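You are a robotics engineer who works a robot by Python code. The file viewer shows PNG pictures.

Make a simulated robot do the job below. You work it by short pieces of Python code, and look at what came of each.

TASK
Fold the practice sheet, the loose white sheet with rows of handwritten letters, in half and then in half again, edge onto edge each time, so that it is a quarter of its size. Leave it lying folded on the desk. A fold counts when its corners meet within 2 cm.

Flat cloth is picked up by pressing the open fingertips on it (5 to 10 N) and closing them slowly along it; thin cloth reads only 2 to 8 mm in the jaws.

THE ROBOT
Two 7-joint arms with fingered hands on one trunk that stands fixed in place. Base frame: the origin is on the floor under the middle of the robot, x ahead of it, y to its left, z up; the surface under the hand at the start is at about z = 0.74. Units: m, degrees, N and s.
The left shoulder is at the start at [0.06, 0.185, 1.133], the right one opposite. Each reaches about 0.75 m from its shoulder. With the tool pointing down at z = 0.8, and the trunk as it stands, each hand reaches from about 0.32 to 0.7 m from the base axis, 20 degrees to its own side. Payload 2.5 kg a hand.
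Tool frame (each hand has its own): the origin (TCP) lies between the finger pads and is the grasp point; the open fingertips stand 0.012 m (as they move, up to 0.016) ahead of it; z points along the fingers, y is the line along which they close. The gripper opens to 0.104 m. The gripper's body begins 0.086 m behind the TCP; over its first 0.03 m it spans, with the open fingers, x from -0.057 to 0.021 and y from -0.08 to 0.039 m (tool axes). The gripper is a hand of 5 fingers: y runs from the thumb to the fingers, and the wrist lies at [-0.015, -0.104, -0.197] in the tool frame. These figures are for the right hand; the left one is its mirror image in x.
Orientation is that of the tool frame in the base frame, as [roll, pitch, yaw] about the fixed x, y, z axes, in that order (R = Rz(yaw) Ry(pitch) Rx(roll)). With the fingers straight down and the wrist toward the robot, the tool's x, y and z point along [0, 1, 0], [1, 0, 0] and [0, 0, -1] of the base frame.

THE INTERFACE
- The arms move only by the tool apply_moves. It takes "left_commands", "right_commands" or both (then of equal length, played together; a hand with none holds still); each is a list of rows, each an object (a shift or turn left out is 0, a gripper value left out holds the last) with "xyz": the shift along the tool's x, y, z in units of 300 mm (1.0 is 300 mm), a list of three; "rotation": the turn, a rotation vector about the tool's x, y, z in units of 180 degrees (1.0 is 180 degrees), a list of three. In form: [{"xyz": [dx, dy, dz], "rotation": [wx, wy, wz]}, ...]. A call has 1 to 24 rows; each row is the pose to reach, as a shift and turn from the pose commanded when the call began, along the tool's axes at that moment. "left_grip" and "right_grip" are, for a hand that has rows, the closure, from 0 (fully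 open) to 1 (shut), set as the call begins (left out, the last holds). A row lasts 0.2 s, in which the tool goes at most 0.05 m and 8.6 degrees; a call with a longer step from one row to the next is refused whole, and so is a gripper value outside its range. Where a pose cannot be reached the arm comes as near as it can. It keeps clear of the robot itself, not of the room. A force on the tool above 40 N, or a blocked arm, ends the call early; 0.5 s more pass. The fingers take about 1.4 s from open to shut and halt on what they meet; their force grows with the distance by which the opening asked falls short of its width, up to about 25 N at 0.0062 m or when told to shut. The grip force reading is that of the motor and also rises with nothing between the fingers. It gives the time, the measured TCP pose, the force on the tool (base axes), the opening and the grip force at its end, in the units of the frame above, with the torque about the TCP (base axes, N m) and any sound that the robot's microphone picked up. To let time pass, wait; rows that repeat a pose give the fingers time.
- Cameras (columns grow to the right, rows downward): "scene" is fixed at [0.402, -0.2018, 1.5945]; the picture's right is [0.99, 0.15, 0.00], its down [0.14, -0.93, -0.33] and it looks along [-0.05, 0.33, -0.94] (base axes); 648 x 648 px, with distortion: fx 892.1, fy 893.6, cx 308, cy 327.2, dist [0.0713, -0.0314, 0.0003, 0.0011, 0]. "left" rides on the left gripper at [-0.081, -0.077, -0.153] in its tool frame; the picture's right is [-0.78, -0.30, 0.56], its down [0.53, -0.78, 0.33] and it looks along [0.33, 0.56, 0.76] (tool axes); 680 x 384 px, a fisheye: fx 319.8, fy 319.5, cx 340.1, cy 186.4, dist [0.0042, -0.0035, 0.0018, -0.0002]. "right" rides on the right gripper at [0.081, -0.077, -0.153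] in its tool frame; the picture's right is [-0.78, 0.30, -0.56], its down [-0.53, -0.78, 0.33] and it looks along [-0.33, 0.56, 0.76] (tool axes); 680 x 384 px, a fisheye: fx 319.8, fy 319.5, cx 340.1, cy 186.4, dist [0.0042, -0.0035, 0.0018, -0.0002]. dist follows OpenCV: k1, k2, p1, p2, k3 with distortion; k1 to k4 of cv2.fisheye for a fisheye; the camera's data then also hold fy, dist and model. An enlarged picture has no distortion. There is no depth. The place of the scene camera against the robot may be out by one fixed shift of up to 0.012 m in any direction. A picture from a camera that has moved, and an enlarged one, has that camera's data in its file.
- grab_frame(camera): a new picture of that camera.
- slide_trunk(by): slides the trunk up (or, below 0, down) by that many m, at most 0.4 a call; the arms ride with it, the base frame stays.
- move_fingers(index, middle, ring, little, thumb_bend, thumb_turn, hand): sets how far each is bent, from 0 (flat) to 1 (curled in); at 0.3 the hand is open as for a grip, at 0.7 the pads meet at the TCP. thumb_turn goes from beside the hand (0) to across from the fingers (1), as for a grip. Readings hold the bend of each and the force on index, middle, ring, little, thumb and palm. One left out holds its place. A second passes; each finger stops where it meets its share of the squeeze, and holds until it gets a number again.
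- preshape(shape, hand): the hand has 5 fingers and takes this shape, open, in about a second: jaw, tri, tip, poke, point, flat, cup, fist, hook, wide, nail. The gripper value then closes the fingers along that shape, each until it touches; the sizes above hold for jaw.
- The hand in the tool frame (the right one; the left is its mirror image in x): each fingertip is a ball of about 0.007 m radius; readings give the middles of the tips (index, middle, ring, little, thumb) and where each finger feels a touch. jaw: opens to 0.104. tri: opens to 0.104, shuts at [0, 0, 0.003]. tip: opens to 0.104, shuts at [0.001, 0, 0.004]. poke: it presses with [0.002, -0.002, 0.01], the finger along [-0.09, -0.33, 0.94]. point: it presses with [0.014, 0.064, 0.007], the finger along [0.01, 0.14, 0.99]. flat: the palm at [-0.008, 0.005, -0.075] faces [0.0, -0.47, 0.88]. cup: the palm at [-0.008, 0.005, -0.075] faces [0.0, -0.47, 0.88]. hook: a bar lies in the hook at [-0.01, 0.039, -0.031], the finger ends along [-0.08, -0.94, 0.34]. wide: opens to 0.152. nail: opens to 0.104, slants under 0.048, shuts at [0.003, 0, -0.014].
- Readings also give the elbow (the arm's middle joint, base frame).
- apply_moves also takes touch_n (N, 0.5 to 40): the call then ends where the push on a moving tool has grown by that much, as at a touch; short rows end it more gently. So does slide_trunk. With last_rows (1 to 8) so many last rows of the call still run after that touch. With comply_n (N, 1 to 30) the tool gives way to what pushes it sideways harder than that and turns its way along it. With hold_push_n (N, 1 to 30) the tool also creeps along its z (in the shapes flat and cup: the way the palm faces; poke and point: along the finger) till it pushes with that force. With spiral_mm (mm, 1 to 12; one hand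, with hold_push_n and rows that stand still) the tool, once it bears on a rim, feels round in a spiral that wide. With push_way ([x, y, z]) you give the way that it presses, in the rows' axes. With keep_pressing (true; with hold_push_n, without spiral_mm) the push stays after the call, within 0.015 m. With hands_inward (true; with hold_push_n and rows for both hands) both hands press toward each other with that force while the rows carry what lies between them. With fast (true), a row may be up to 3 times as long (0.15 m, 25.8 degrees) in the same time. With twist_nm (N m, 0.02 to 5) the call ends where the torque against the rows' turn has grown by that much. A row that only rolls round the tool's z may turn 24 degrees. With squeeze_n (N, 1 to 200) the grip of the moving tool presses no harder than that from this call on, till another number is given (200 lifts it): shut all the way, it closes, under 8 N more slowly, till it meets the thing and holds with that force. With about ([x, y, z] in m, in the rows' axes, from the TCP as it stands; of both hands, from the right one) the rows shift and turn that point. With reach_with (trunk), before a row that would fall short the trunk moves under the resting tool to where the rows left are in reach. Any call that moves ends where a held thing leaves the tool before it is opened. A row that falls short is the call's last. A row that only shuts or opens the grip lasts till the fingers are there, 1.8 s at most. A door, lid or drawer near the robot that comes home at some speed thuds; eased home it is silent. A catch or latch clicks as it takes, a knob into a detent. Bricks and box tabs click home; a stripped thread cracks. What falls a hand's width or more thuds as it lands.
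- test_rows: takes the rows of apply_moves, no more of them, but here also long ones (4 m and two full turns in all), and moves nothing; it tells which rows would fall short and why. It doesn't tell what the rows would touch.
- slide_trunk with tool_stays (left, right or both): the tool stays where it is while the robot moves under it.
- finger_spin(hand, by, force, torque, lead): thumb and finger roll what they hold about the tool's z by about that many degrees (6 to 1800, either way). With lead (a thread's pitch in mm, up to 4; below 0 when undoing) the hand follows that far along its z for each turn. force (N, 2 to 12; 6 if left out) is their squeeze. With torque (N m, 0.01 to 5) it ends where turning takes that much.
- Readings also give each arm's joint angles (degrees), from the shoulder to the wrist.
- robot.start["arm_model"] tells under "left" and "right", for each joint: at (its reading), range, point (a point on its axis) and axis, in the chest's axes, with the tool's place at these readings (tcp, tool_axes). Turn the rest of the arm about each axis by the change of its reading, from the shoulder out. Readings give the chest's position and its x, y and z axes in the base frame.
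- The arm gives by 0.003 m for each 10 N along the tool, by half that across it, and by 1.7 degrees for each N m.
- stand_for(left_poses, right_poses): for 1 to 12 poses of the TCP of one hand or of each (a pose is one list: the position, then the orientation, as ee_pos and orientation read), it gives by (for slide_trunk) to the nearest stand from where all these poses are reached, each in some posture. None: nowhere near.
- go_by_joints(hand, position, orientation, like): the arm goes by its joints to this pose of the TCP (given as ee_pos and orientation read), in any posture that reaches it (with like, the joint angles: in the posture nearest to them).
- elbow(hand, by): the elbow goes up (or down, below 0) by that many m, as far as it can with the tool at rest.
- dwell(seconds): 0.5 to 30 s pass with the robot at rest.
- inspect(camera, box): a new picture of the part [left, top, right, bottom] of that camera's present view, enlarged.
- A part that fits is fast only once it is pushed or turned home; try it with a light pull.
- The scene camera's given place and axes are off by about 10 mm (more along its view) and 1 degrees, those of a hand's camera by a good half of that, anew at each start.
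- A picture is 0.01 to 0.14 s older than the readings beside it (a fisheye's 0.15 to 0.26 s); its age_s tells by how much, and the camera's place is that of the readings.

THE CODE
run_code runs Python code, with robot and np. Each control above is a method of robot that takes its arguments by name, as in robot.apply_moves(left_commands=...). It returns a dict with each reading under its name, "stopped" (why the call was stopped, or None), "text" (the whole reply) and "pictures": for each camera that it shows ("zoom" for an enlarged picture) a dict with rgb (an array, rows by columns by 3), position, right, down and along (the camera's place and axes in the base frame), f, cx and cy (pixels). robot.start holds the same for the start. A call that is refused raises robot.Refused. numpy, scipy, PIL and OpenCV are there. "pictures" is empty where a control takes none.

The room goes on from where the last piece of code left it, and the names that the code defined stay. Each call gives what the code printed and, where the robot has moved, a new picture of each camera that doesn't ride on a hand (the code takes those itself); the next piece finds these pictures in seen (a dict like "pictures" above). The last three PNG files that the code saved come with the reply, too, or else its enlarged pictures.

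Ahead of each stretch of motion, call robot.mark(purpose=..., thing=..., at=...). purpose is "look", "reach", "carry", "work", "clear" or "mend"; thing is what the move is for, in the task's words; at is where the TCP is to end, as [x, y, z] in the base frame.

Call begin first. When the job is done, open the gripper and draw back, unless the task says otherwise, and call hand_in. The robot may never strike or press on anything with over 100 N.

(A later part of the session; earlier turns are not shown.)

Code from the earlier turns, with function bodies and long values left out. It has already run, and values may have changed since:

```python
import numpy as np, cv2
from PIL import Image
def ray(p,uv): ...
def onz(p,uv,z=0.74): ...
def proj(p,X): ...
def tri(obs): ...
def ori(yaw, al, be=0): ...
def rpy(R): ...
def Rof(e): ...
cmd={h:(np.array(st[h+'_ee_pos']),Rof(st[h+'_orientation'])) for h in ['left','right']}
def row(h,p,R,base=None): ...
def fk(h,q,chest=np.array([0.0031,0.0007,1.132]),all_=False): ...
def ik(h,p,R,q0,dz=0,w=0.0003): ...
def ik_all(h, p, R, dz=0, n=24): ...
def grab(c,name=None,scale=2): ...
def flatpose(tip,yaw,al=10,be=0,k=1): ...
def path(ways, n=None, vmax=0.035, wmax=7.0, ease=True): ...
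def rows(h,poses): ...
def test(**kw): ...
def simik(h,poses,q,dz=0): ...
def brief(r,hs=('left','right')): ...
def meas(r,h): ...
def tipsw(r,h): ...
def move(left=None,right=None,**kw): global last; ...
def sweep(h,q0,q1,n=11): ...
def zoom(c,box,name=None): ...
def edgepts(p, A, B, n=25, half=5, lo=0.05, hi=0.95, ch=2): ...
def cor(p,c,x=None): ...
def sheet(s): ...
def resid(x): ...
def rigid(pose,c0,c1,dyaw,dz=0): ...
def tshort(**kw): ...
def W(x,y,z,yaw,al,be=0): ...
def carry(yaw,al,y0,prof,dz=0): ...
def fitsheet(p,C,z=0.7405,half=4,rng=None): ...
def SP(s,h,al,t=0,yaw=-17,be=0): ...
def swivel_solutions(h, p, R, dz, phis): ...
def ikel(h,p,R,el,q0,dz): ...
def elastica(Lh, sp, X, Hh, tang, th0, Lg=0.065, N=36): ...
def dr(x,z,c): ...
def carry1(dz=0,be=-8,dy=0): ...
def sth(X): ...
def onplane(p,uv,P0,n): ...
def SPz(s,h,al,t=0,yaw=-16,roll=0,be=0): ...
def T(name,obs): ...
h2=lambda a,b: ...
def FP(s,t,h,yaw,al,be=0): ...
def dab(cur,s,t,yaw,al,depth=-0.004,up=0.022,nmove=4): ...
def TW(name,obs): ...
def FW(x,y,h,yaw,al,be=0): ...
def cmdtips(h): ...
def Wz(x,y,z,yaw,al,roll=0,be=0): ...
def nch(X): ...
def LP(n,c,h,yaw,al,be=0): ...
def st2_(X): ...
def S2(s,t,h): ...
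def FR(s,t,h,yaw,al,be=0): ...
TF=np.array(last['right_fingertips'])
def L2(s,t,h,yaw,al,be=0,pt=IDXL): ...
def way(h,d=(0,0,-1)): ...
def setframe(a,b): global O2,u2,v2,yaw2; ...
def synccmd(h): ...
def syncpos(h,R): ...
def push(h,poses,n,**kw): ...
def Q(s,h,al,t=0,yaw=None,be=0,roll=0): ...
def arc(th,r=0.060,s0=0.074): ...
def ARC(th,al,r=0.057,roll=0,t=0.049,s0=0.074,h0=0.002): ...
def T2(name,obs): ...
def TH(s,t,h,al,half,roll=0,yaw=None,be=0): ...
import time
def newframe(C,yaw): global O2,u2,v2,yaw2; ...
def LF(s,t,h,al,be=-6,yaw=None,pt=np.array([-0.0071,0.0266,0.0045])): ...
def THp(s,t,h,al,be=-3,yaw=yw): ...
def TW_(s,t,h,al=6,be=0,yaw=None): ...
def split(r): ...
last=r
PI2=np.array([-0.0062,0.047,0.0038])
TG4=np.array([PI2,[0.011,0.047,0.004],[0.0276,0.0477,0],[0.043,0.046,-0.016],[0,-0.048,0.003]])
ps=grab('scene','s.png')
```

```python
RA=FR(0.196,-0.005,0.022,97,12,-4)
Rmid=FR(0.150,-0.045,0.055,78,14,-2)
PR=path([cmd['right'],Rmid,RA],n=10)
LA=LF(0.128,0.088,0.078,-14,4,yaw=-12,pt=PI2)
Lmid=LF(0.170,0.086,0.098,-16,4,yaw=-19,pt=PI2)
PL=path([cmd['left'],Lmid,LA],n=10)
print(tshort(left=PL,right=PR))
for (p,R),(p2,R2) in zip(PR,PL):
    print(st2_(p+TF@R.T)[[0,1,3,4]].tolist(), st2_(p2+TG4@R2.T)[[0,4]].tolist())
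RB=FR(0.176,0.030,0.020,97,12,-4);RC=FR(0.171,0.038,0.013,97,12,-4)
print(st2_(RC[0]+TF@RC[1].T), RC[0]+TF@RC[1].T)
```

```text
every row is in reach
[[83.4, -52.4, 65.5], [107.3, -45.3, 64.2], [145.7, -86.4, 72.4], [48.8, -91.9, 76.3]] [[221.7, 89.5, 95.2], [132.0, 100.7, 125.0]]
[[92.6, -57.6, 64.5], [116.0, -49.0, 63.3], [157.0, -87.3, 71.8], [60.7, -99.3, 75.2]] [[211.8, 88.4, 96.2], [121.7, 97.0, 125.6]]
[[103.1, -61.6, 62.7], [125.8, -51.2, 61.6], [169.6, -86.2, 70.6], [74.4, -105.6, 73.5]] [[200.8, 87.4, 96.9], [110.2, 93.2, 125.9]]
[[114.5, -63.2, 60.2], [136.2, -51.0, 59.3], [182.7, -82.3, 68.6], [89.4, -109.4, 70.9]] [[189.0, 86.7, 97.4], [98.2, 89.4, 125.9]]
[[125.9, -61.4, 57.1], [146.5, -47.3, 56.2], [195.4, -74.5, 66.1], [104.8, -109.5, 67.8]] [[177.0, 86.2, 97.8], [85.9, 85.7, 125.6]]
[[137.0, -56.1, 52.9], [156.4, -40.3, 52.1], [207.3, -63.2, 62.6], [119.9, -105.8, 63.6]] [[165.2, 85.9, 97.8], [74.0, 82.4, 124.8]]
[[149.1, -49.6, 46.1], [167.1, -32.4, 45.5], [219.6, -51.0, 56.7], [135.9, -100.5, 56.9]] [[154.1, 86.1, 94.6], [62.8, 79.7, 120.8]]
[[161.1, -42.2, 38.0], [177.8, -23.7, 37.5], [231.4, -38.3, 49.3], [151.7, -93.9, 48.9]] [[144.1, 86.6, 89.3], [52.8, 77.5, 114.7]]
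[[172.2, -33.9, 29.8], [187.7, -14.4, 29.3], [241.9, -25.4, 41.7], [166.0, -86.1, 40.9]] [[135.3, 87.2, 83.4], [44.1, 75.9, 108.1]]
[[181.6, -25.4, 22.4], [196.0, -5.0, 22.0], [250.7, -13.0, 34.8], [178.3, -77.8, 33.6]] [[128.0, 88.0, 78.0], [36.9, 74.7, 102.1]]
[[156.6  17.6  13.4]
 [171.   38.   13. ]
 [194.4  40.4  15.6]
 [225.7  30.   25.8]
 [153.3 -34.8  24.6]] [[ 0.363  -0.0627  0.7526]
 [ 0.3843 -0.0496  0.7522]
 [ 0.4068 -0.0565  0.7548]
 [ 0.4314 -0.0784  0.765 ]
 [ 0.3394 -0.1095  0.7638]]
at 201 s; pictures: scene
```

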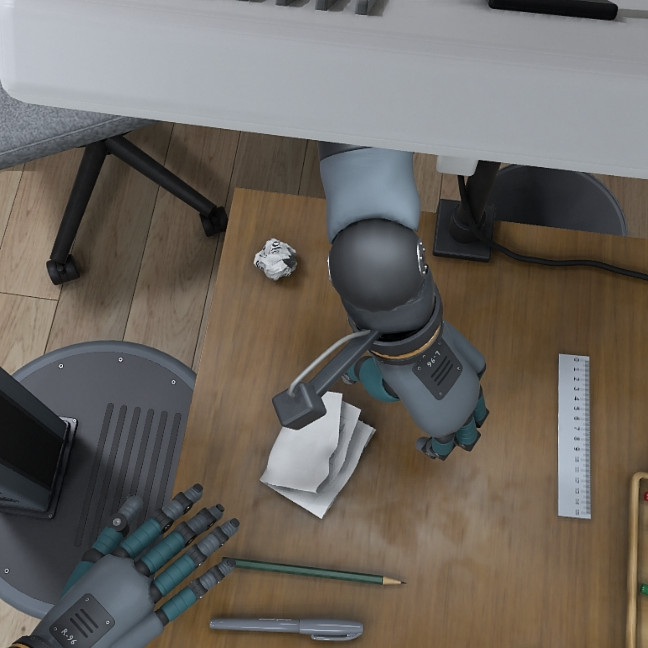

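```python
robot.mark(purpose='reach',thing='lower half of the practice sheet',at=[float(x) for x in RC[0]])
last=robot.move_fingers(middle=0.0,hand='right')
RA2=FR(0.186,0.012,0.021,97,12,-4)
PR=path([cmd['right'],Rmid,RA,RA2],n=10)
print(tshort(right=PR))
r=move(right=PR)
time.sleep(0.4)
print(st2_(tipsw(r,'right')),st2_(cmdtips('right')))
zs=zoom('scene',[240,375,400,535],'zs.png');zl=zoom('left',[370,140,545,315],'zl.png');pr=grab('right','r.png')
```

```text
every row is in reach
t 204.9 stopped None
left [0.4248, 0.0008, 0.8506] [-162.4, 0.7, 62.4] F [-0.4, 0.2, 0.2] T [-0.04, 0.0, -0.02] w 0.0735 g 0.2 ff [0.1, 0.1, 0.0, 0.0, 0.1, 0.0] q [82.4, 21.1, -106.8, 94.6, 64.2, -58.7, 55.8]
right [0.3911, -0.1801, 0.7176] [168.2, 4.1, -173.0] F [0.5, -0.3, 0.3] T [0.02, 0.01, -0.04] w 0.039 g 0.1 ff [0.1, 0.0, 0.0, 0.1, 0.0, 0.1] q [25.2, 33.0, -31.8, 56.2, -86.1, 76.7, 69.6]
["right joints allow a turn about the tool's z of: [100.0, -220.0]", 'chest position: [0.0049, -0.0021, 1.1954]']
[[171.1  -9.9  20.3]
 [184.8  11.5  20.5]
 [209.6  14.   25.4]
 [239.9   3.1  34.1]
 [167.5 -61.7  32.8]] [[171.3  -9.1  20.8]
 [186.   12.4  19.8]
 [209.9  15.   25.8]
 [240.6   4.2  33.8]
 [168.2 -60.4  32.8]]
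at 205 s; pictures: scene, zs.png, zl.png, r.png
```

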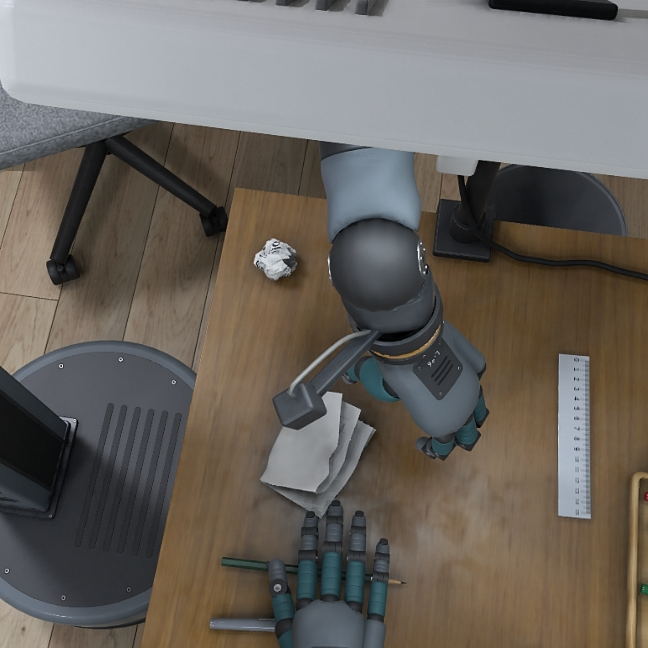

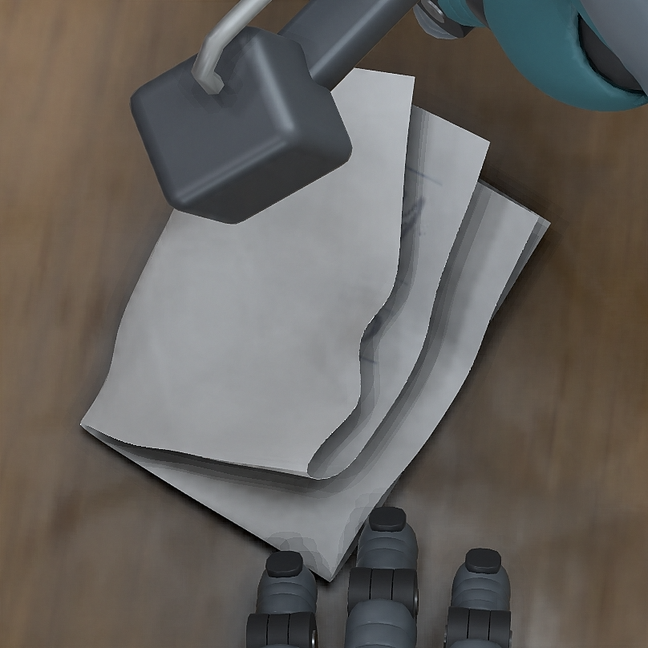

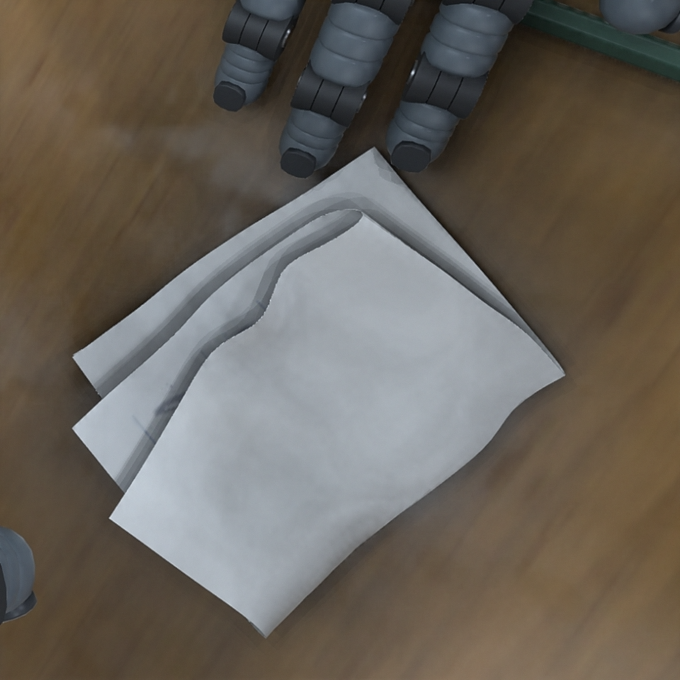

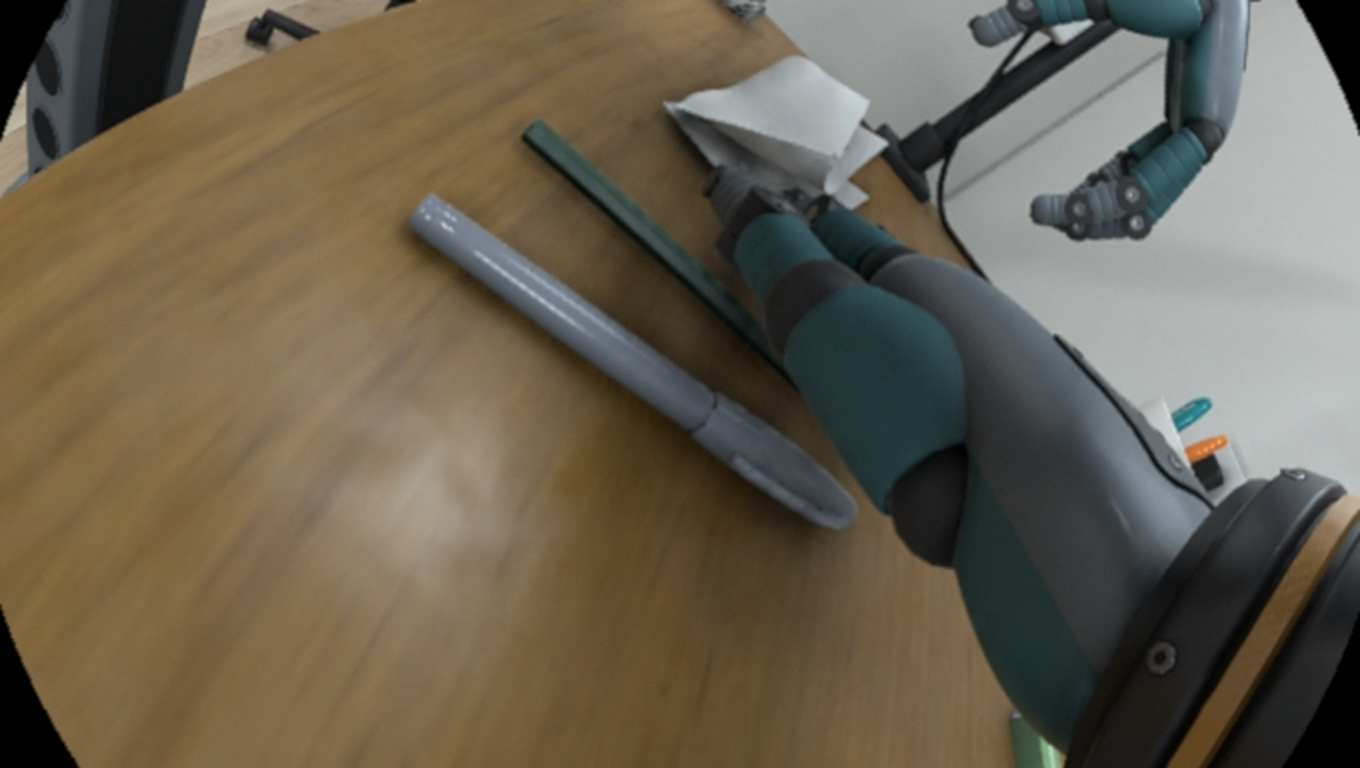

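```python
zr=zoom('right',[325,20,455,125],'zr.png')
zrc=cor(zr,'right');zsc=cor(zs,'scene');zlc=cor(zl,'left')
im=Image.fromarray(zr['rgb']).resize((zr['rgb'].shape[1]*2,zr['rgb'].shape[0]*2),Image.LANCZOS)
from PIL import ImageDraw
d=ImageDraw.Draw(im)
for (s,t,h,c) in [(166,13,39.5,'red'),(110,0,4,'red'),(180,0,4,'red'),(157,18,21,'lime'),(157,18,28,'cyan'),(150,0,0,'blue'),(180,101,1,'red'),(178,96,23,'red'),(161,100,47,'red'),(139,103,51,'red')]:
    u=proj(zrc,S2(s/1e3,t/1e3,h/1e3))[0]*2;d.ellipse([u[0]-4,u[1]-4,u[0]+4,u[1]+4],outline=c)
im.save('zr.png')
```

```text
at 205 s; pictures: zr.png
```

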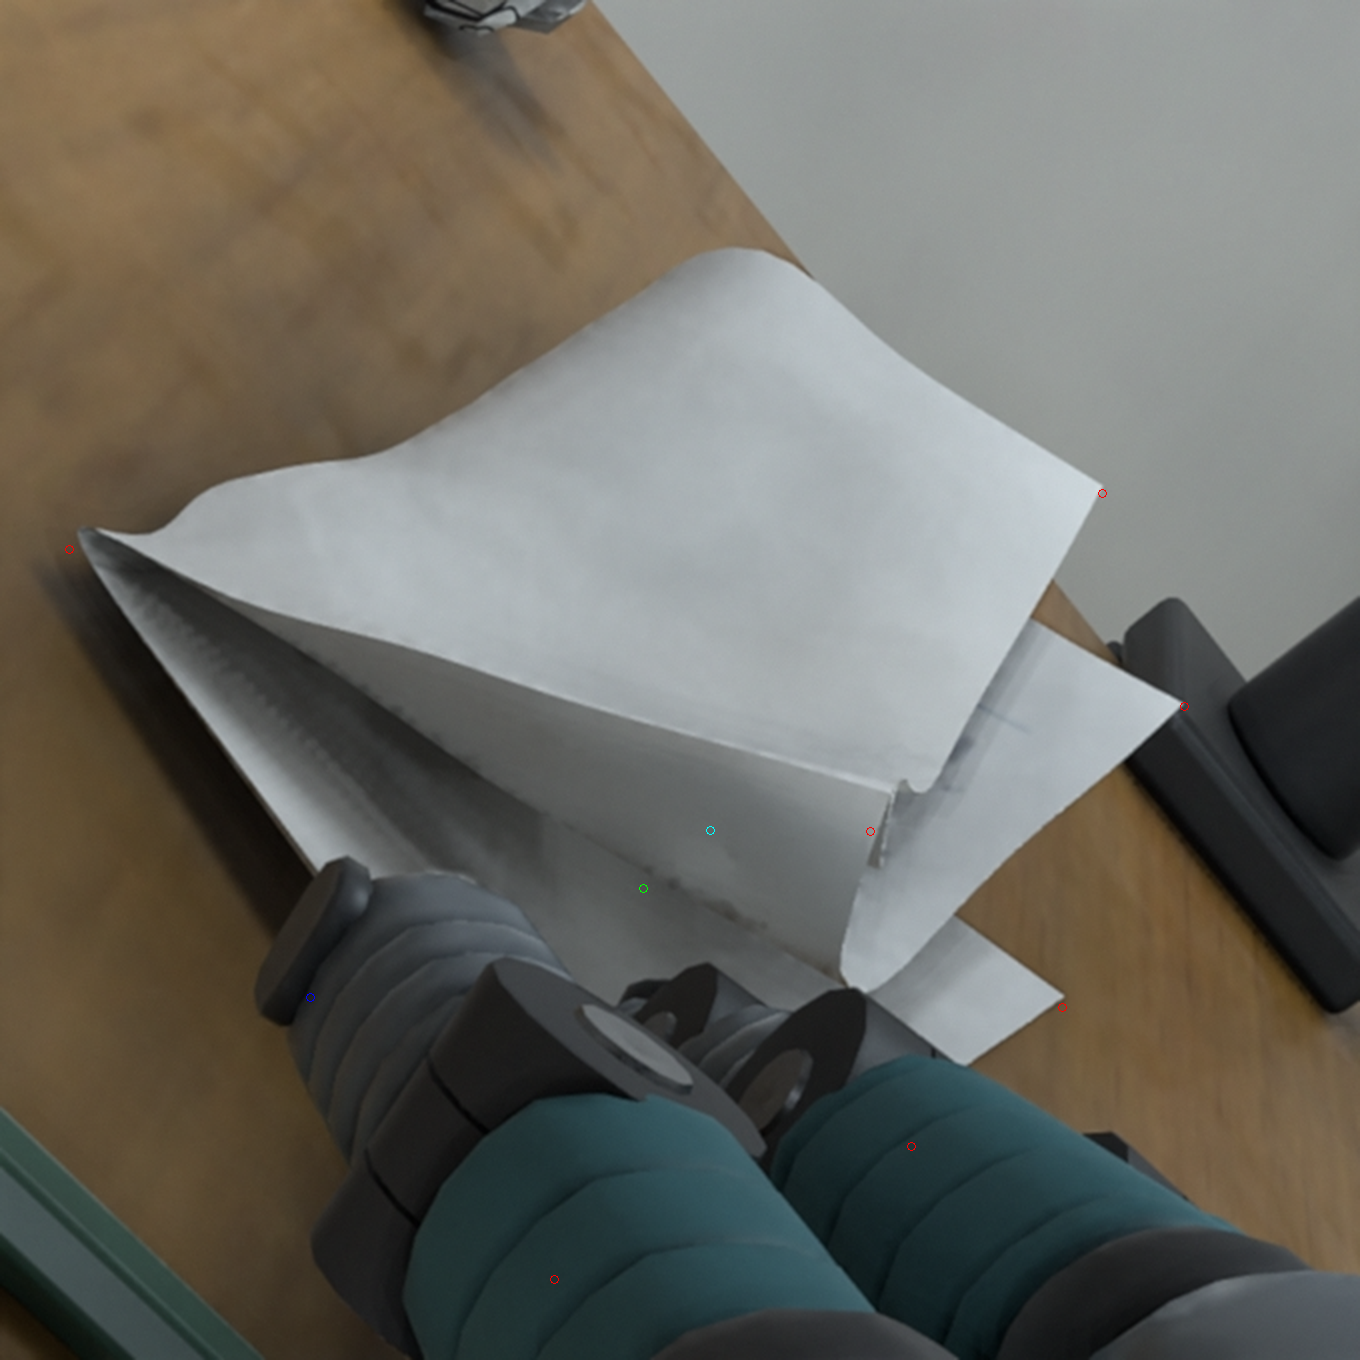

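```python
RB=FR(0.179,0.024,0.0185,97,12,-4);RC=FR(0.1735,0.034,0.0135,97,12,-4)
robot.mark(purpose='reach',thing='lower half of the practice sheet',at=[float(x) for x in RC[0]])
r=move(right=path([cmd['right'],RB,RC],n=3))
r=push('right',[RC]*6,9,keep_pressing=True)
time.sleep(0.4)
print(st2_(tipsw(r,'right')),st2_(cmdtips('right')))
zs=zoom('scene',[240,375,400,535],'zs.png');zl=zoom('left',[370,140,545,315],'zl.png');zr=zoom('right',[305,10,475,145],'zr.png')
```

```text
t 205.9 stopped None
left [0.4249, 0.001, 0.8506] [-162.4, 0.7, 62.4] F [-0.4, 0.6, -0.1] T [0.03, 0.0, 0.04] w 0.0735 g 0.0 ff [0.0, 0.0, 0.0, 0.1, 0.0, 0.0] q [82.4, 21.1, -106.8, 94.6, 64.2, -58.7, 55.8]
right [0.3883, -0.1554, 0.7087] [168.2, 4.1, -173.0] F [0.6, 0.7, -0.3] T [0.02, 0.02, -0.02] w 0.039 g 0.1 ff [0.0, 0.0, 0.1, 0.0, 0.0, 0.0] q [24.2, 30.9, -33.2, 58.1, -87.5, 73.7, 71.8]
["right joints allow a turn about the tool's z of: [100.0, -220.0]", 'chest position: [0.0049, -0.0019, 1.1954]']
t 207.5 stopped None
left [0.4248, 0.0009, 0.8506] [-162.4, 0.7, 62.4] F [-0.2, -0.8, 0.3] T [0.0, -0.02, -0.02] w 0.0735 g 0.0 ff [0.0, 0.0, 0.0, 0.1, 0.1, 0.0] q [82.3, 21.0, -106.8, 94.5, 64.2, -58.6, 55.7]
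right [0.3904, -0.1551, 0.6999] [167.0, 4.2, -173.0] F [0.6, -0.1, 4.8] T [0.47, 0.06, 0.02] w 0.0395 g 0.3 ff [0.1, 0.0, 0.1, 0.0, 0.0, 0.0] q [25.2, 29.0, -33.2, 52.5, -86.6, 74.0, 67.5]
["right joints allow a turn about the tool's z of: [100.0, -220.0]", 'chest position: [0.0028, -0.0008, 1.1939]']
[[160.2  14.1   7.6]
 [173.6  34.3   8.2]
 [199.5  35.8   9.6]
 [229.8  24.7  17.9]
 [157.5 -40.1  16. ]] [[159.2  14.    1.8]
 [172.6  36.1   1.8]
 [197.3  36.8   3.8]
 [228.   26.   11.8]
 [155.6 -38.6  10.8]]
at 208 s; pictures: scene, zs.png, zl.png, zr.png
```

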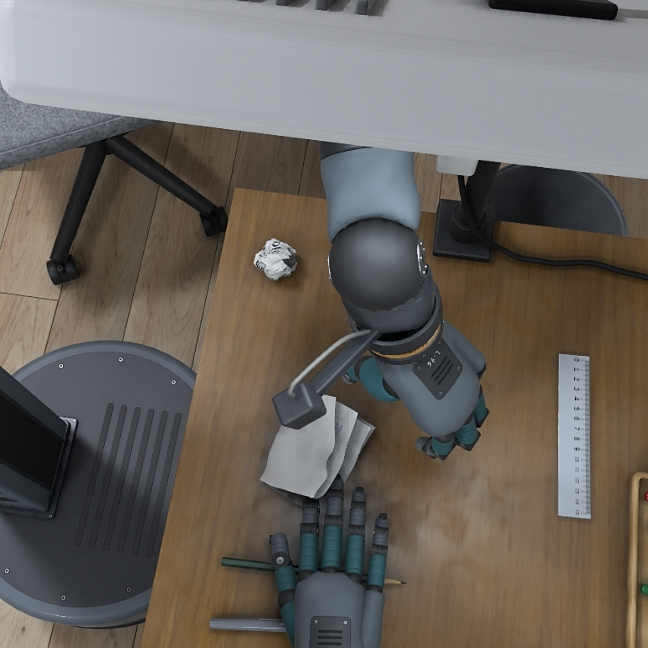

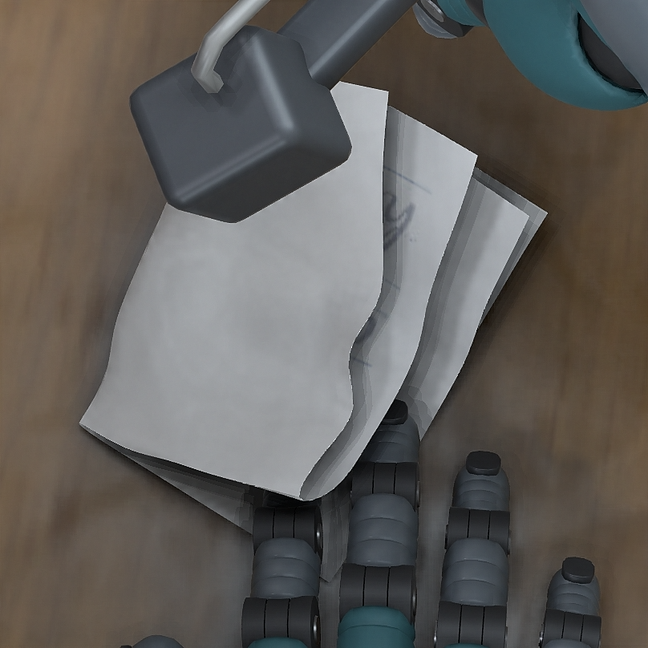

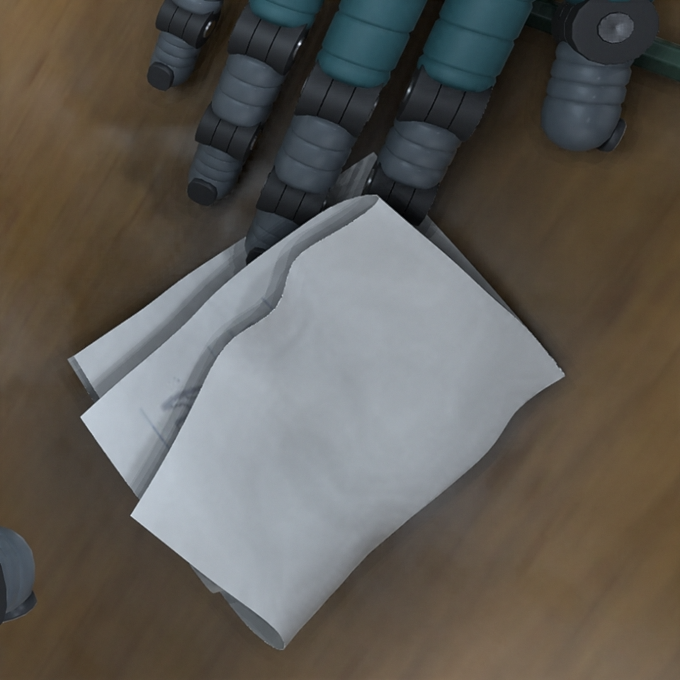

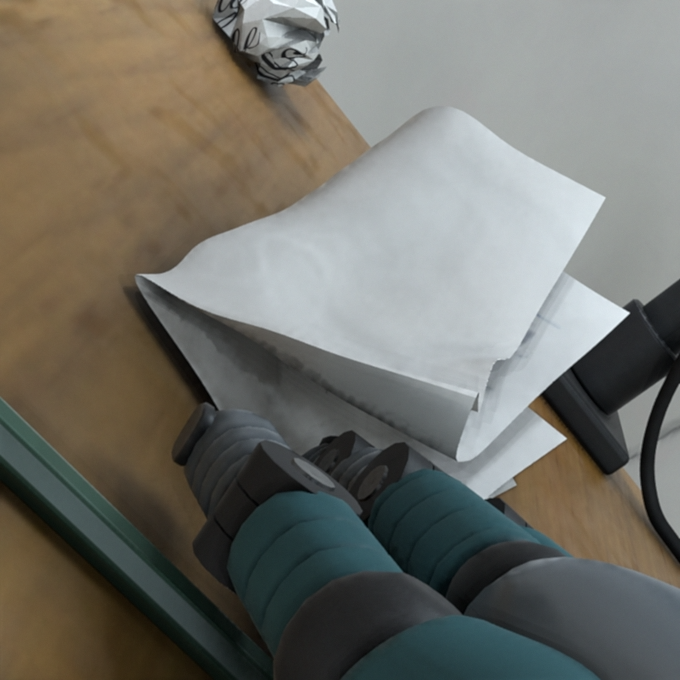

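```python
zrc=cor(zr,'right');zsc=cor(zs,'scene');zlc=cor(zl,'left')
for n,a,b,c in [('L4',(388,91),(131,515),(605,197)),('L3',(477,155),(80,417),(629,314)),('L2',(530,215),(74,359),(566,438)),('L1',(548,212),(67,359),(516,486)),('TR',(301,498),(377,195),(478,391)),('HR',(80,425),(565,376),(136,276))]:
    T2(n,[(zsc,a),(zlc,b),(zrc,c)])
```

```text
L4 [137.6  91.8  67.7] [0.7 0.6 0.9]
L3 [161.5  91.9  58.9] [0.6 0.6 0.8]
L2 [176.2  92.2  33.7] [1.  0.5 0.9]
L1 [178.5  98.8  16.9] [0.9 0.8 0.9]
TR [166.4   7.2  40.5] [1.1 0.9 1.8]
HR [109.3  -1.1   4.3] [1.  0.4 0.6]
at 208 s; pictures: none, as the robot has not moved
```

```python
def curve3(pa,ua,pb,ub):
    ub=np.array(ub,float);d=np.r_[0,np.cumsum(np.linalg.norm(np.diff(ub,axis=0),axis=1))]
    uu=np.stack([np.interp(np.linspace(0,d[-1],200),d,ub[:,k]) for k in (0,1)],1)
    out=[]
    for u in ua:
        best=min((( lambda X,e:(sum(e),X))(*tri([(pa,u),(pb,v)])) for v in uu),key=lambda z:z[0])
        out.append(np.r_[st2_(best[1])[0],round(best[0]*1000,1)])
    return np.array(out)
print(curve3(zsc,[(388,91),(384,150),(383,220),(381,280),(370,315),(352,350),(350,390),(345,425),(320,460),(301,498)],zlc,[(131,515),(160,465),(190,405),(215,355),(250,325),(275,305),(290,265),(330,230),(377,195)]))
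print(curve3(zrc,[(605,197),(570,178),(535,160),(505,140),(480,120),(455,108)],zlc,[(131,515),(170,548),(215,583),(250,610),(272,632),(286,650)]))
```

```text
[[137.4  93.8  60.9   0.8]
 [143.   82.7  56.6   0.1]
 [150.4  70.5  48.4   0.1]
 [157.1  58.5  46.7   0.2]
 [158.2  52.3  36.9   0.1]
 [159.2  42.6  39.4   0.2]
 [163.4  34.9  37.3   0.1]
 [166.   28.7  30.    0.1]
 [166.6  17.   42.    0.1]
 [167.2   7.8  39.8   0. ]]
[[136.9  90.9  67.8   0.1]
 [128.9  89.2  64.6   0. ]
 [121.1  87.4  61.2   0.1]
 [113.7  85.2  58.8   0. ]
 [107.   83.3  57.2   0.1]
 [101.2  82.8  54.6   0.1]]
at 208 s; pictures: none, as the robot has not moved
```

```python
PM=TG4[1]
def LM(s,t,h,yaw,al=-14,be=0): return LF(s/1e3,t/1e3,h/1e3,al,be,yaw=yaw,pt=PM)
W=[cmd['left'],LM(175,88,102,-19,-16,-2),LM(134,82,92,-12),LM(128,82,70,-12)]
PL=path(W,n=7)
W2=[PL[-1],LM(129,90,53,-12),LM(138,92,36,-13),LM(148,92,21,-16)]
PL2=path(W2,n=6,ease=False)
print(tshort(left=PL+PL2))
for p,R in PL+PL2: print(st2_(p+TG4@R.T)[[0,1,2,4]].tolist())
```

```text
every row is in reach
[[217.5, 85.1, 98.4], [218.2, 102.3, 97.9], [220.8, 118.9, 101.2], [127.5, 95.7, 127.7]]
[[201.7, 78.9, 101.2], [201.7, 96.1, 100.5], [203.6, 112.8, 103.7], [111.1, 86.3, 129.6]]
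[[183.8, 73.0, 102.5], [182.9, 90.1, 101.7], [183.9, 106.9, 104.7], [92.6, 75.9, 129.8]]
[[163.7, 68.2, 101.9], [161.6, 85.3, 101.3], [161.4, 102.1, 104.6], [72.1, 64.5, 127.7]]
[[143.3, 65.5, 96.3], [140.2, 82.4, 96.0], [138.9, 99.1, 99.6], [51.7, 55.4, 120.5]]
[[134.4, 65.0, 86.5], [131.0, 81.8, 86.3], [129.4, 98.4, 90.1], [43.0, 53.0, 110.2]]
[[131.4, 65.1, 70.2], [128.0, 82.0, 70.0], [126.4, 98.6, 73.7], [39.9, 53.4, 94.0]]
[[130.9, 70.2, 61.7], [127.5, 87.0, 61.6], [125.9, 103.6, 65.3], [39.4, 58.4, 85.5]]
[[132.3, 73.1, 53.4], [128.9, 90.0, 53.2], [127.3, 106.6, 56.9], [40.9, 61.4, 77.2]]
[[135.9, 74.2, 45.1], [132.6, 91.1, 44.9], [131.1, 107.7, 48.6], [44.5, 62.8, 68.9]]
[[140.6, 75.0, 37.0], [137.5, 92.0, 36.8], [136.2, 108.6, 40.5], [49.0, 64.8, 60.7]]
[[145.3, 75.1, 29.0], [142.6, 92.1, 28.8], [141.7, 108.8, 32.5], [53.4, 67.2, 52.8]]
[[150.2, 74.9, 21.2], [148.0, 92.0, 21.0], [147.6, 108.7, 24.7], [58.1, 69.7, 45.0]]
at 208 s; pictures: scene
```

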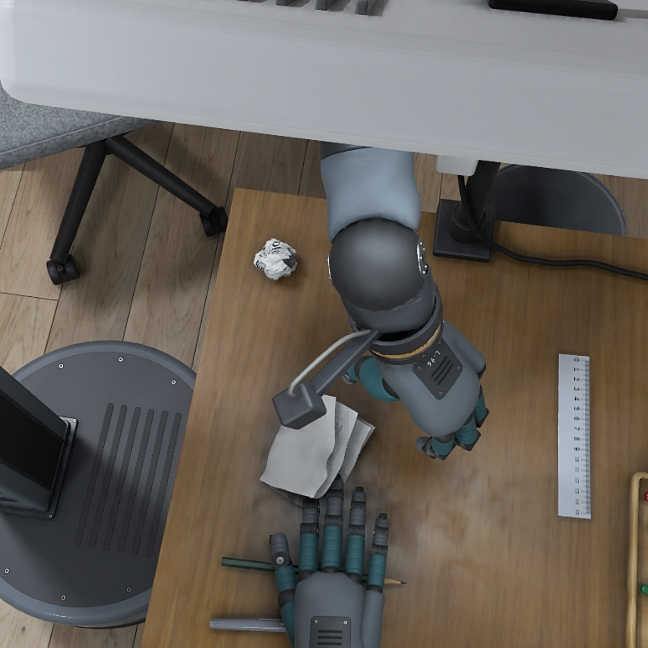

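```python
robot.mark(purpose='reach',thing='top layer of the practice sheet',at=[float(x) for x in PL[-1][0]])
r=move(left=PL,left_grip=0.23)
time.sleep(0.4)
print(st2_(tipsw(r,'left')))
pl=grab('left','l.png');zr=zoom('right',[305,0,485,145],'zr.png')
```

```text
t 209.4 stopped None
left [0.3153, 0.0061, 0.8227] [-166.4, -0.1, 77.8] F [-0.7, -0.1, -0.5] T [0.0, 0.0, -0.02] w 0.0808 g 0.0 ff [0.0, 0.0, 0.0, 0.0, 0.0, 0.0] q [75.0, 22.7, -112.6, 120.3, 38.5, -76.0, 98.7]
right [0.3892, -0.1543, 0.6971] [166.4, 4.3, -173.1] F [0.2, -0.6, 7.8] T [0.84, 0.08, 0.01] w 0.0399 g 0.7 ff [0.3, 0.1, 0.8, 0.0, 0.0, 0.1] q [25.7, 28.2, -33.0, 50.3, -86.0, 74.4, 65.8]
["left joints allow a turn about the tool's z of: [50.0, -100.0]", 'chest position: [0.0041, -0.0011, 1.1944]']
[[130.4  65.1  68.9]
 [127.9  81.3  69.2]
 [126.3  97.6  72.3]
 [127.5 114.3  86.5]
 [ 38.7  53.7  91.6]]
at 209 s; pictures: scene, l.png, zr.png
```

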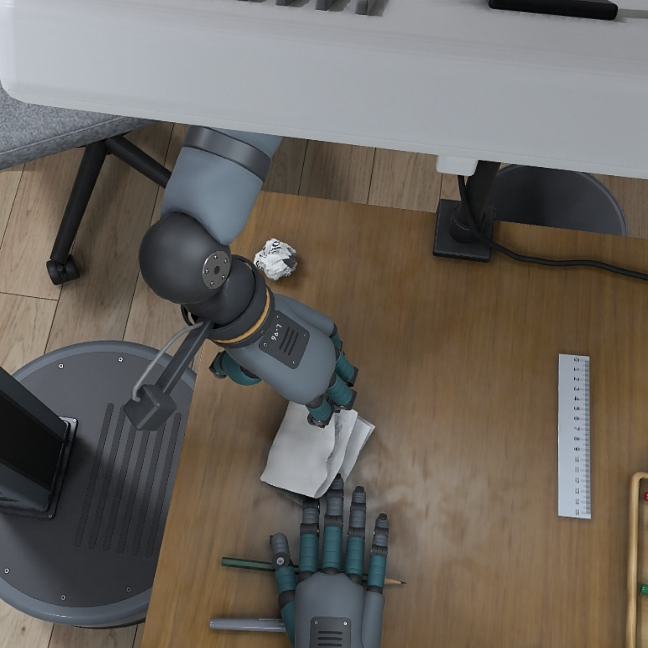

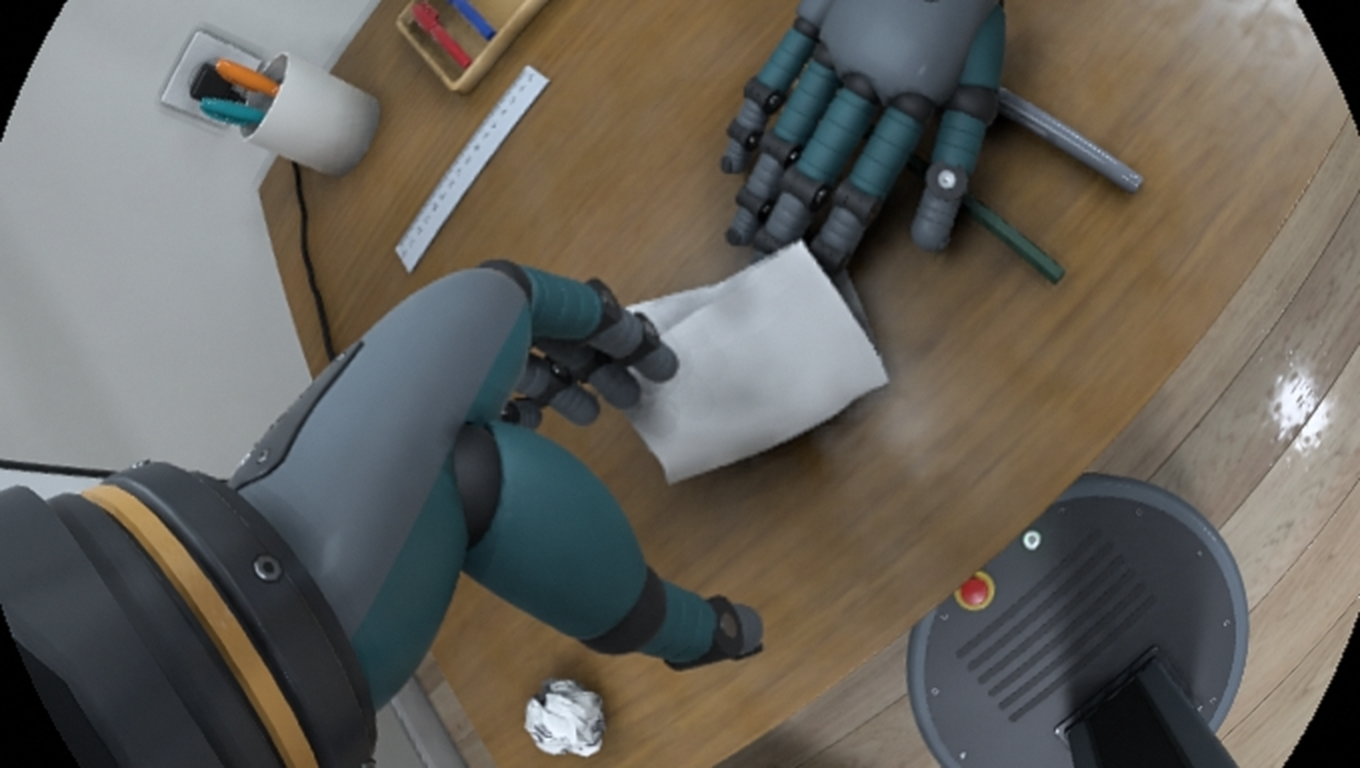

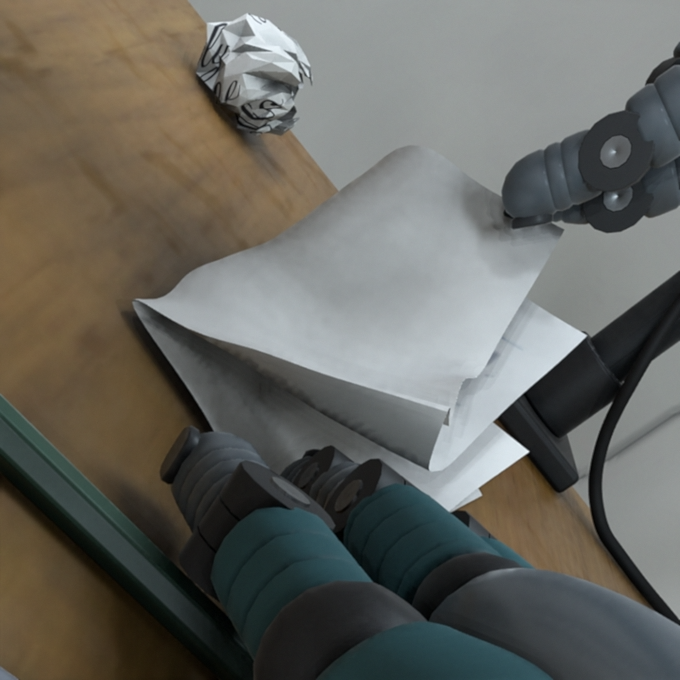

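```python
W2=[cmd['left'],LM(129,89,53,-12,-11),LM(138,91,36,-13,-8),LM(148,91,21,-16,-5)]
PL2=path(W2,n=7,ease=False)
ts=tshort(left=PL2);print(ts)
if ts.startswith('every'):
    robot.mark(purpose='work',thing='top layer of the practice sheet',at=[float(x) for x in PL2[-1][0]])
    r=move(left=PL2)
    time.sleep(0.4)
    print(st2_(tipsw(r,'left')))
    zl=zoom('left',[280,110,460,290],'zl.png');zr=zoom('right',[305,0,485,145],'zr.png');zs=zoom('scene',[240,375,400,535],'zs.png')
```

```text
every row is in reach
t 212.0 stopped None
left [0.3369, 0.0104, 0.7685] [-175.2, 0.1, 74.0] F [-0.1, -0.1, 0.4] T [-0.03, 0.01, -0.04] w 0.0808 g 0.1 ff [0.0, 0.0, 0.0, 0.1, 0.0, 0.1] q [67.5, 23.3, -119.6, 112.9, 17.8, -68.5, 101.3]
right [0.3893, -0.1541, 0.697] [166.4, 4.3, -173.0] F [-0.2, -2.1, 7.9] T [0.8, 0.1, 0.0] w 0.0399 g 0.7 ff [0.2, 0.0, 0.7, 0.0, 0.0, 0.0] q [25.8, 28.1, -33.0, 50.0, -86.0, 74.4, 65.6]
["left joints allow a turn about the tool's z of: [210.0, -110.0]", 'chest position: [0.0038, -0.0013, 1.1951]']
[[150.3  74.8  21.7]
 [148.9  91.1  22. ]
 [147.9 107.4  25.2]
 [148.  123.7  39.9]
 [ 55.7  69.2  30. ]]
at 212 s; pictures: scene, zl.png, zr.png, zs.png
```

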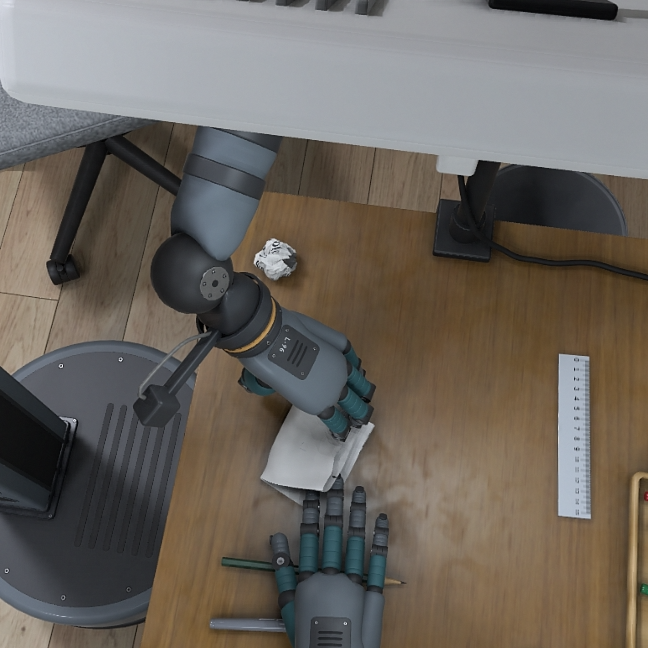

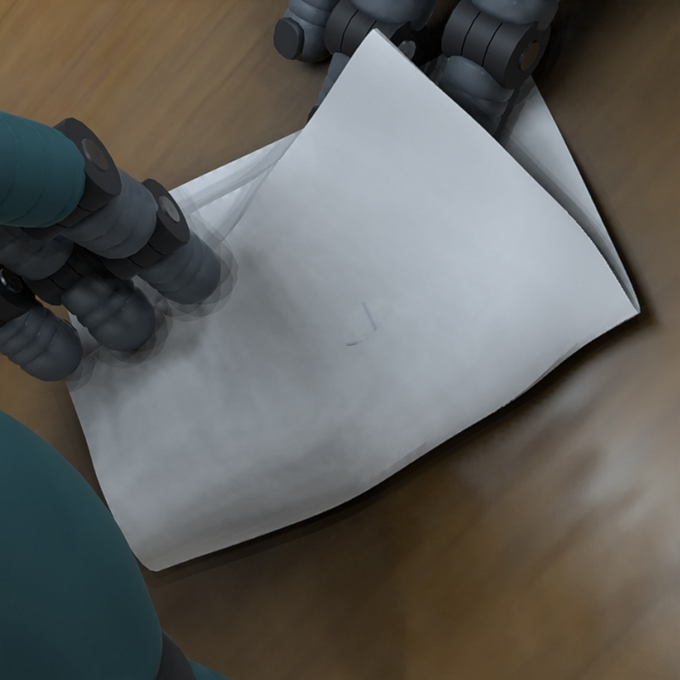

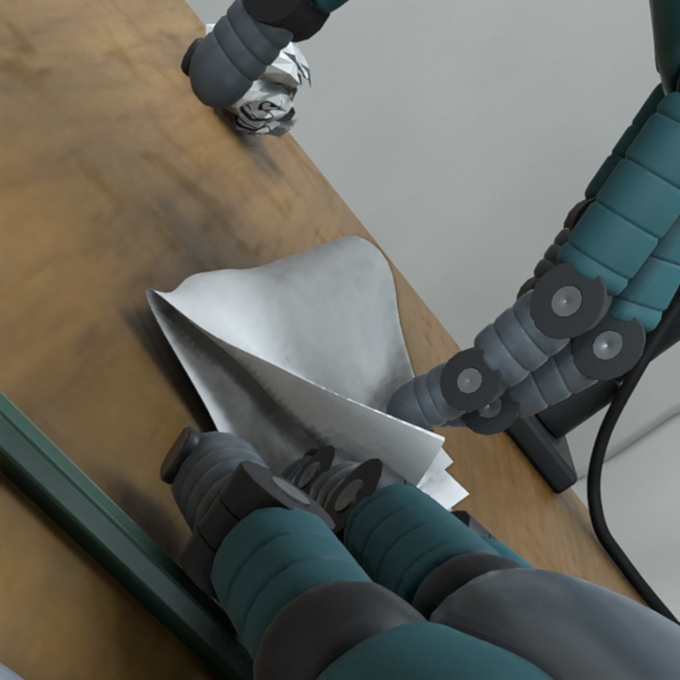

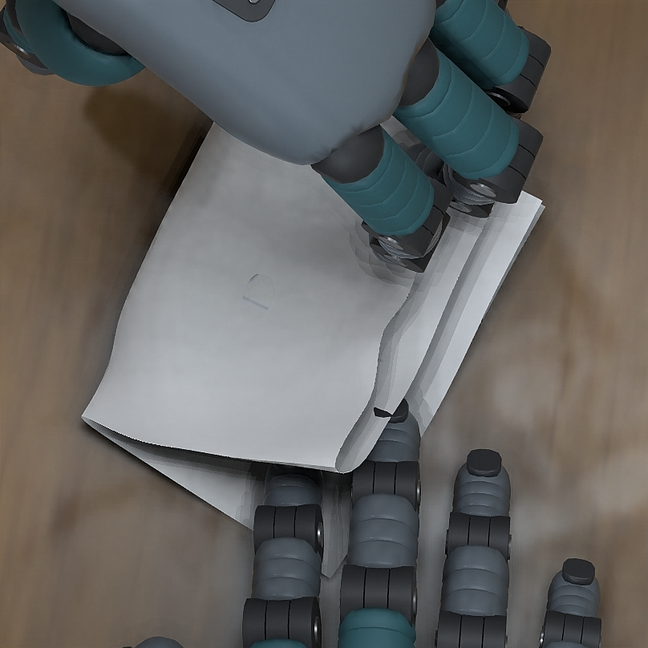

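```python
zrc=cor(zr,'right');zsc=cor(zs,'scene');zlc=cor(zl,'left')
T2('TR',[(zsc,(341,471)),(zlc,(376,29)),(zrc,(444,437))])
T2('HR',[(zsc,(82,416)),(zlc,(640,313)),(zrc,(148,291))])
T2('L2',[(zsc,(542,200)),(zrc,(469,495))])
for z in (0.001,0.01,0.015,0.02):
    print(z,st2_(onz(zsc,np.array([(545,206),(542,200),(410,292),(392,322),(380,355),(478,225),(440,305)],float),0.7392+z)).tolist())
print(st2_(onz(zlc,np.array([(155,571),(370,490),(520,400)],float),0.7392+0.012)))
print(st2_(onz(zlc,np.array([(68,390),(80,350),(305,130),(228,232)],float),0.7392+0.016)))
print(curve3(zrc,[(410,375),(400,330),(395,290),(385,255),(360,237)],zlc,[(66,385),(85,440),(100,490),(130,545),(155,571)]))
z2=zoom('scene',[310,400,390,480],'zs.png');z3=zoom('right',[385,70,455,140],'zr.png')
```

```text
TR [169.1  18.2  34. ] [2.  1.5 1.4]
HR [109.4   0.8   7.7] [0.5 1.3 0.8]
L2 [175.9 101.7  15.7] [0.3 0.3]
0.001 [[176.3, 104.3, 1.0], [174.9, 105.2, 1.0], [159.5, 68.9, 1.0], [159.7, 60.4, 1.0], [161.4, 52.0, 1.0], [164.9, 91.7, 1.0], [167.3, 70.0, 1.0]]
0.01 [[177.0, 102.2, 10.0], [175.7, 103.0, 10.0], [160.4, 67.1, 10.0], [160.6, 58.6, 10.0], [162.3, 50.4, 10.0], [165.8, 89.7, 10.0], [168.1, 68.2, 10.0]]
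0.015 [[177.5, 100.9, 15.0], [176.1, 101.8, 15.0], [161.0, 66.1, 15.0], [161.1, 57.7, 15.0], [162.8, 49.5, 15.0], [166.3, 88.5, 15.0], [168.6, 67.2, 15.0]]
0.02 [[177.9, 99.7, 20.0], [176.5, 100.6, 20.0], [161.5, 65.1, 20.0], [161.6, 56.7, 20.0], [163.3, 48.6, 20.0], [166.7, 87.4, 20.0], [169.1, 66.2, 20.0]]
[[ 98.9 102.3  12. ]
 [ 97.2  54.3  12. ]
 [101.4  23.4  12. ]]
[[141.3 111.   16. ]
 [148.5 105.9  16. ]
 [168.5  42.1  16. ]
 [156.4  64.7  16. ]]
[[138.  108.4  19.5   0. ]
 [127.4 103.6  24.8   0.1]
 [119.2  99.2  30.2   0.1]
 [111.1  96.3  33.4   0. ]
 [103.3  95.2  31.1   0. ]]
at 212 s; pictures: zs.png, zr.png
```

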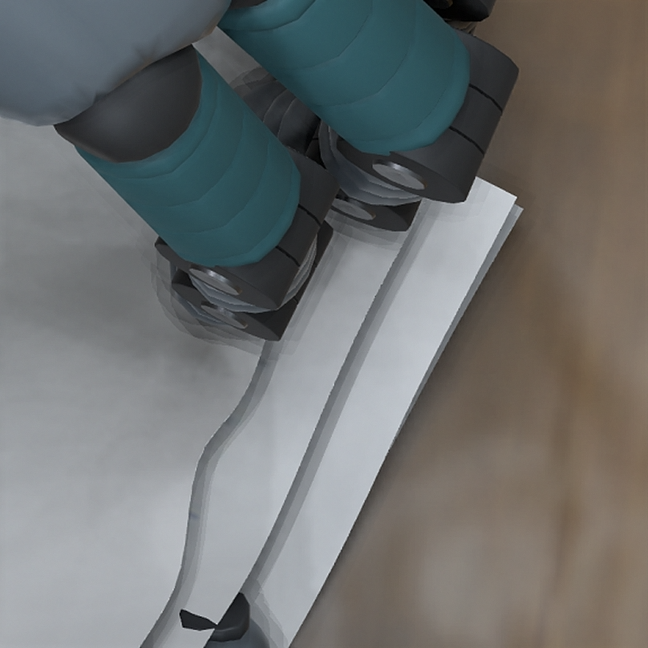

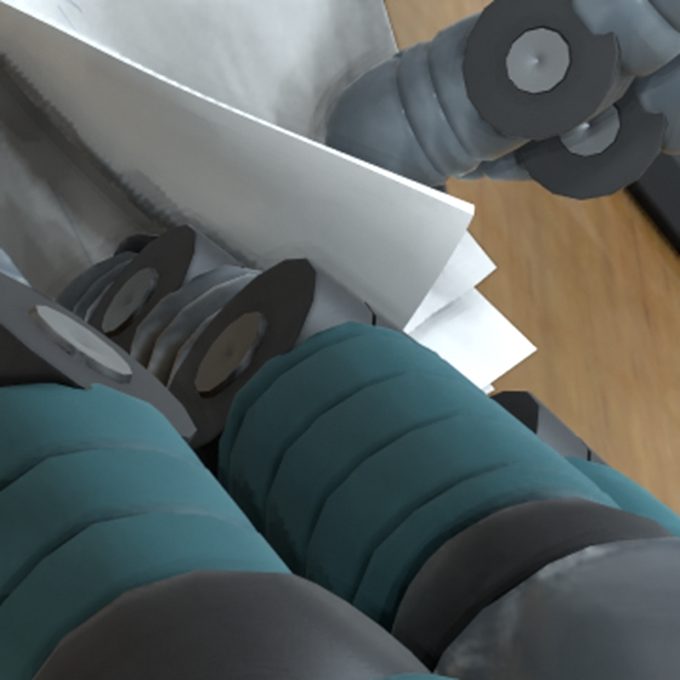

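```python
z2c=cor(z2,'scene');z3c=cor(z3,'right')
print(st2_(onz(z2c,np.array([(265,340),(325,222),(240,400),(205,450),(185,540),(422,203),(330,400),(245,590)],float),0.7392+0.016)))
im=Image.fromarray(z2['rgb']).resize((1296,1296),Image.LANCZOS);d=ImageDraw.Draw(im)
for X in tipsw(last,'left')[:3]:
    for dz in (0,-0.007):
        u=proj(z2c,X+[0,0,dz])[0]*2;d.ellipse([u[0]-5,u[1]-5,u[0]+5,u[1]+5],outline='red')
im.save('zs.png')
z4=zoom('left',[270,140,360,230],'zl.png');z4c=cor(z4,'left')
im=Image.fromarray(z4['rgb']).resize((1296,1296),Image.LANCZOS);d=ImageDraw.Draw(im);k=1296/z4['rgb'].shape[0]
for X in tipsw(last,'left')[:3]:
    for dz in (0,-0.007):
        u=proj(z4c,X+[0,0,dz])[0]*k;d.ellipse([u[0]-5,u[1]-5,u[0]+5,u[1]+5],outline='red')
for s_,t_ in [(160,68),(157,80),(154,91),(151,102),(149,110)]:
    u=proj(z4c,S2(s_/1e3,t_/1e3,0.015))[0]*k;d.ellipse([u[0]-5,u[1]-5,u[0]+5,u[1]+5],outline='lime')
im.save('zl.png')
```

```text
[[159.8  70.7  16. ]
 [158.4  86.8  16. ]
 [161.1  63.   16. ]
 [160.7  55.7  16. ]
 [164.3  45.4  16. ]
 [167.1  94.9  16. ]
 [170.1  68.6  16. ]
 [173.3  44.   16. ]]
at 212 s; pictures: zs.png, zl.png
```

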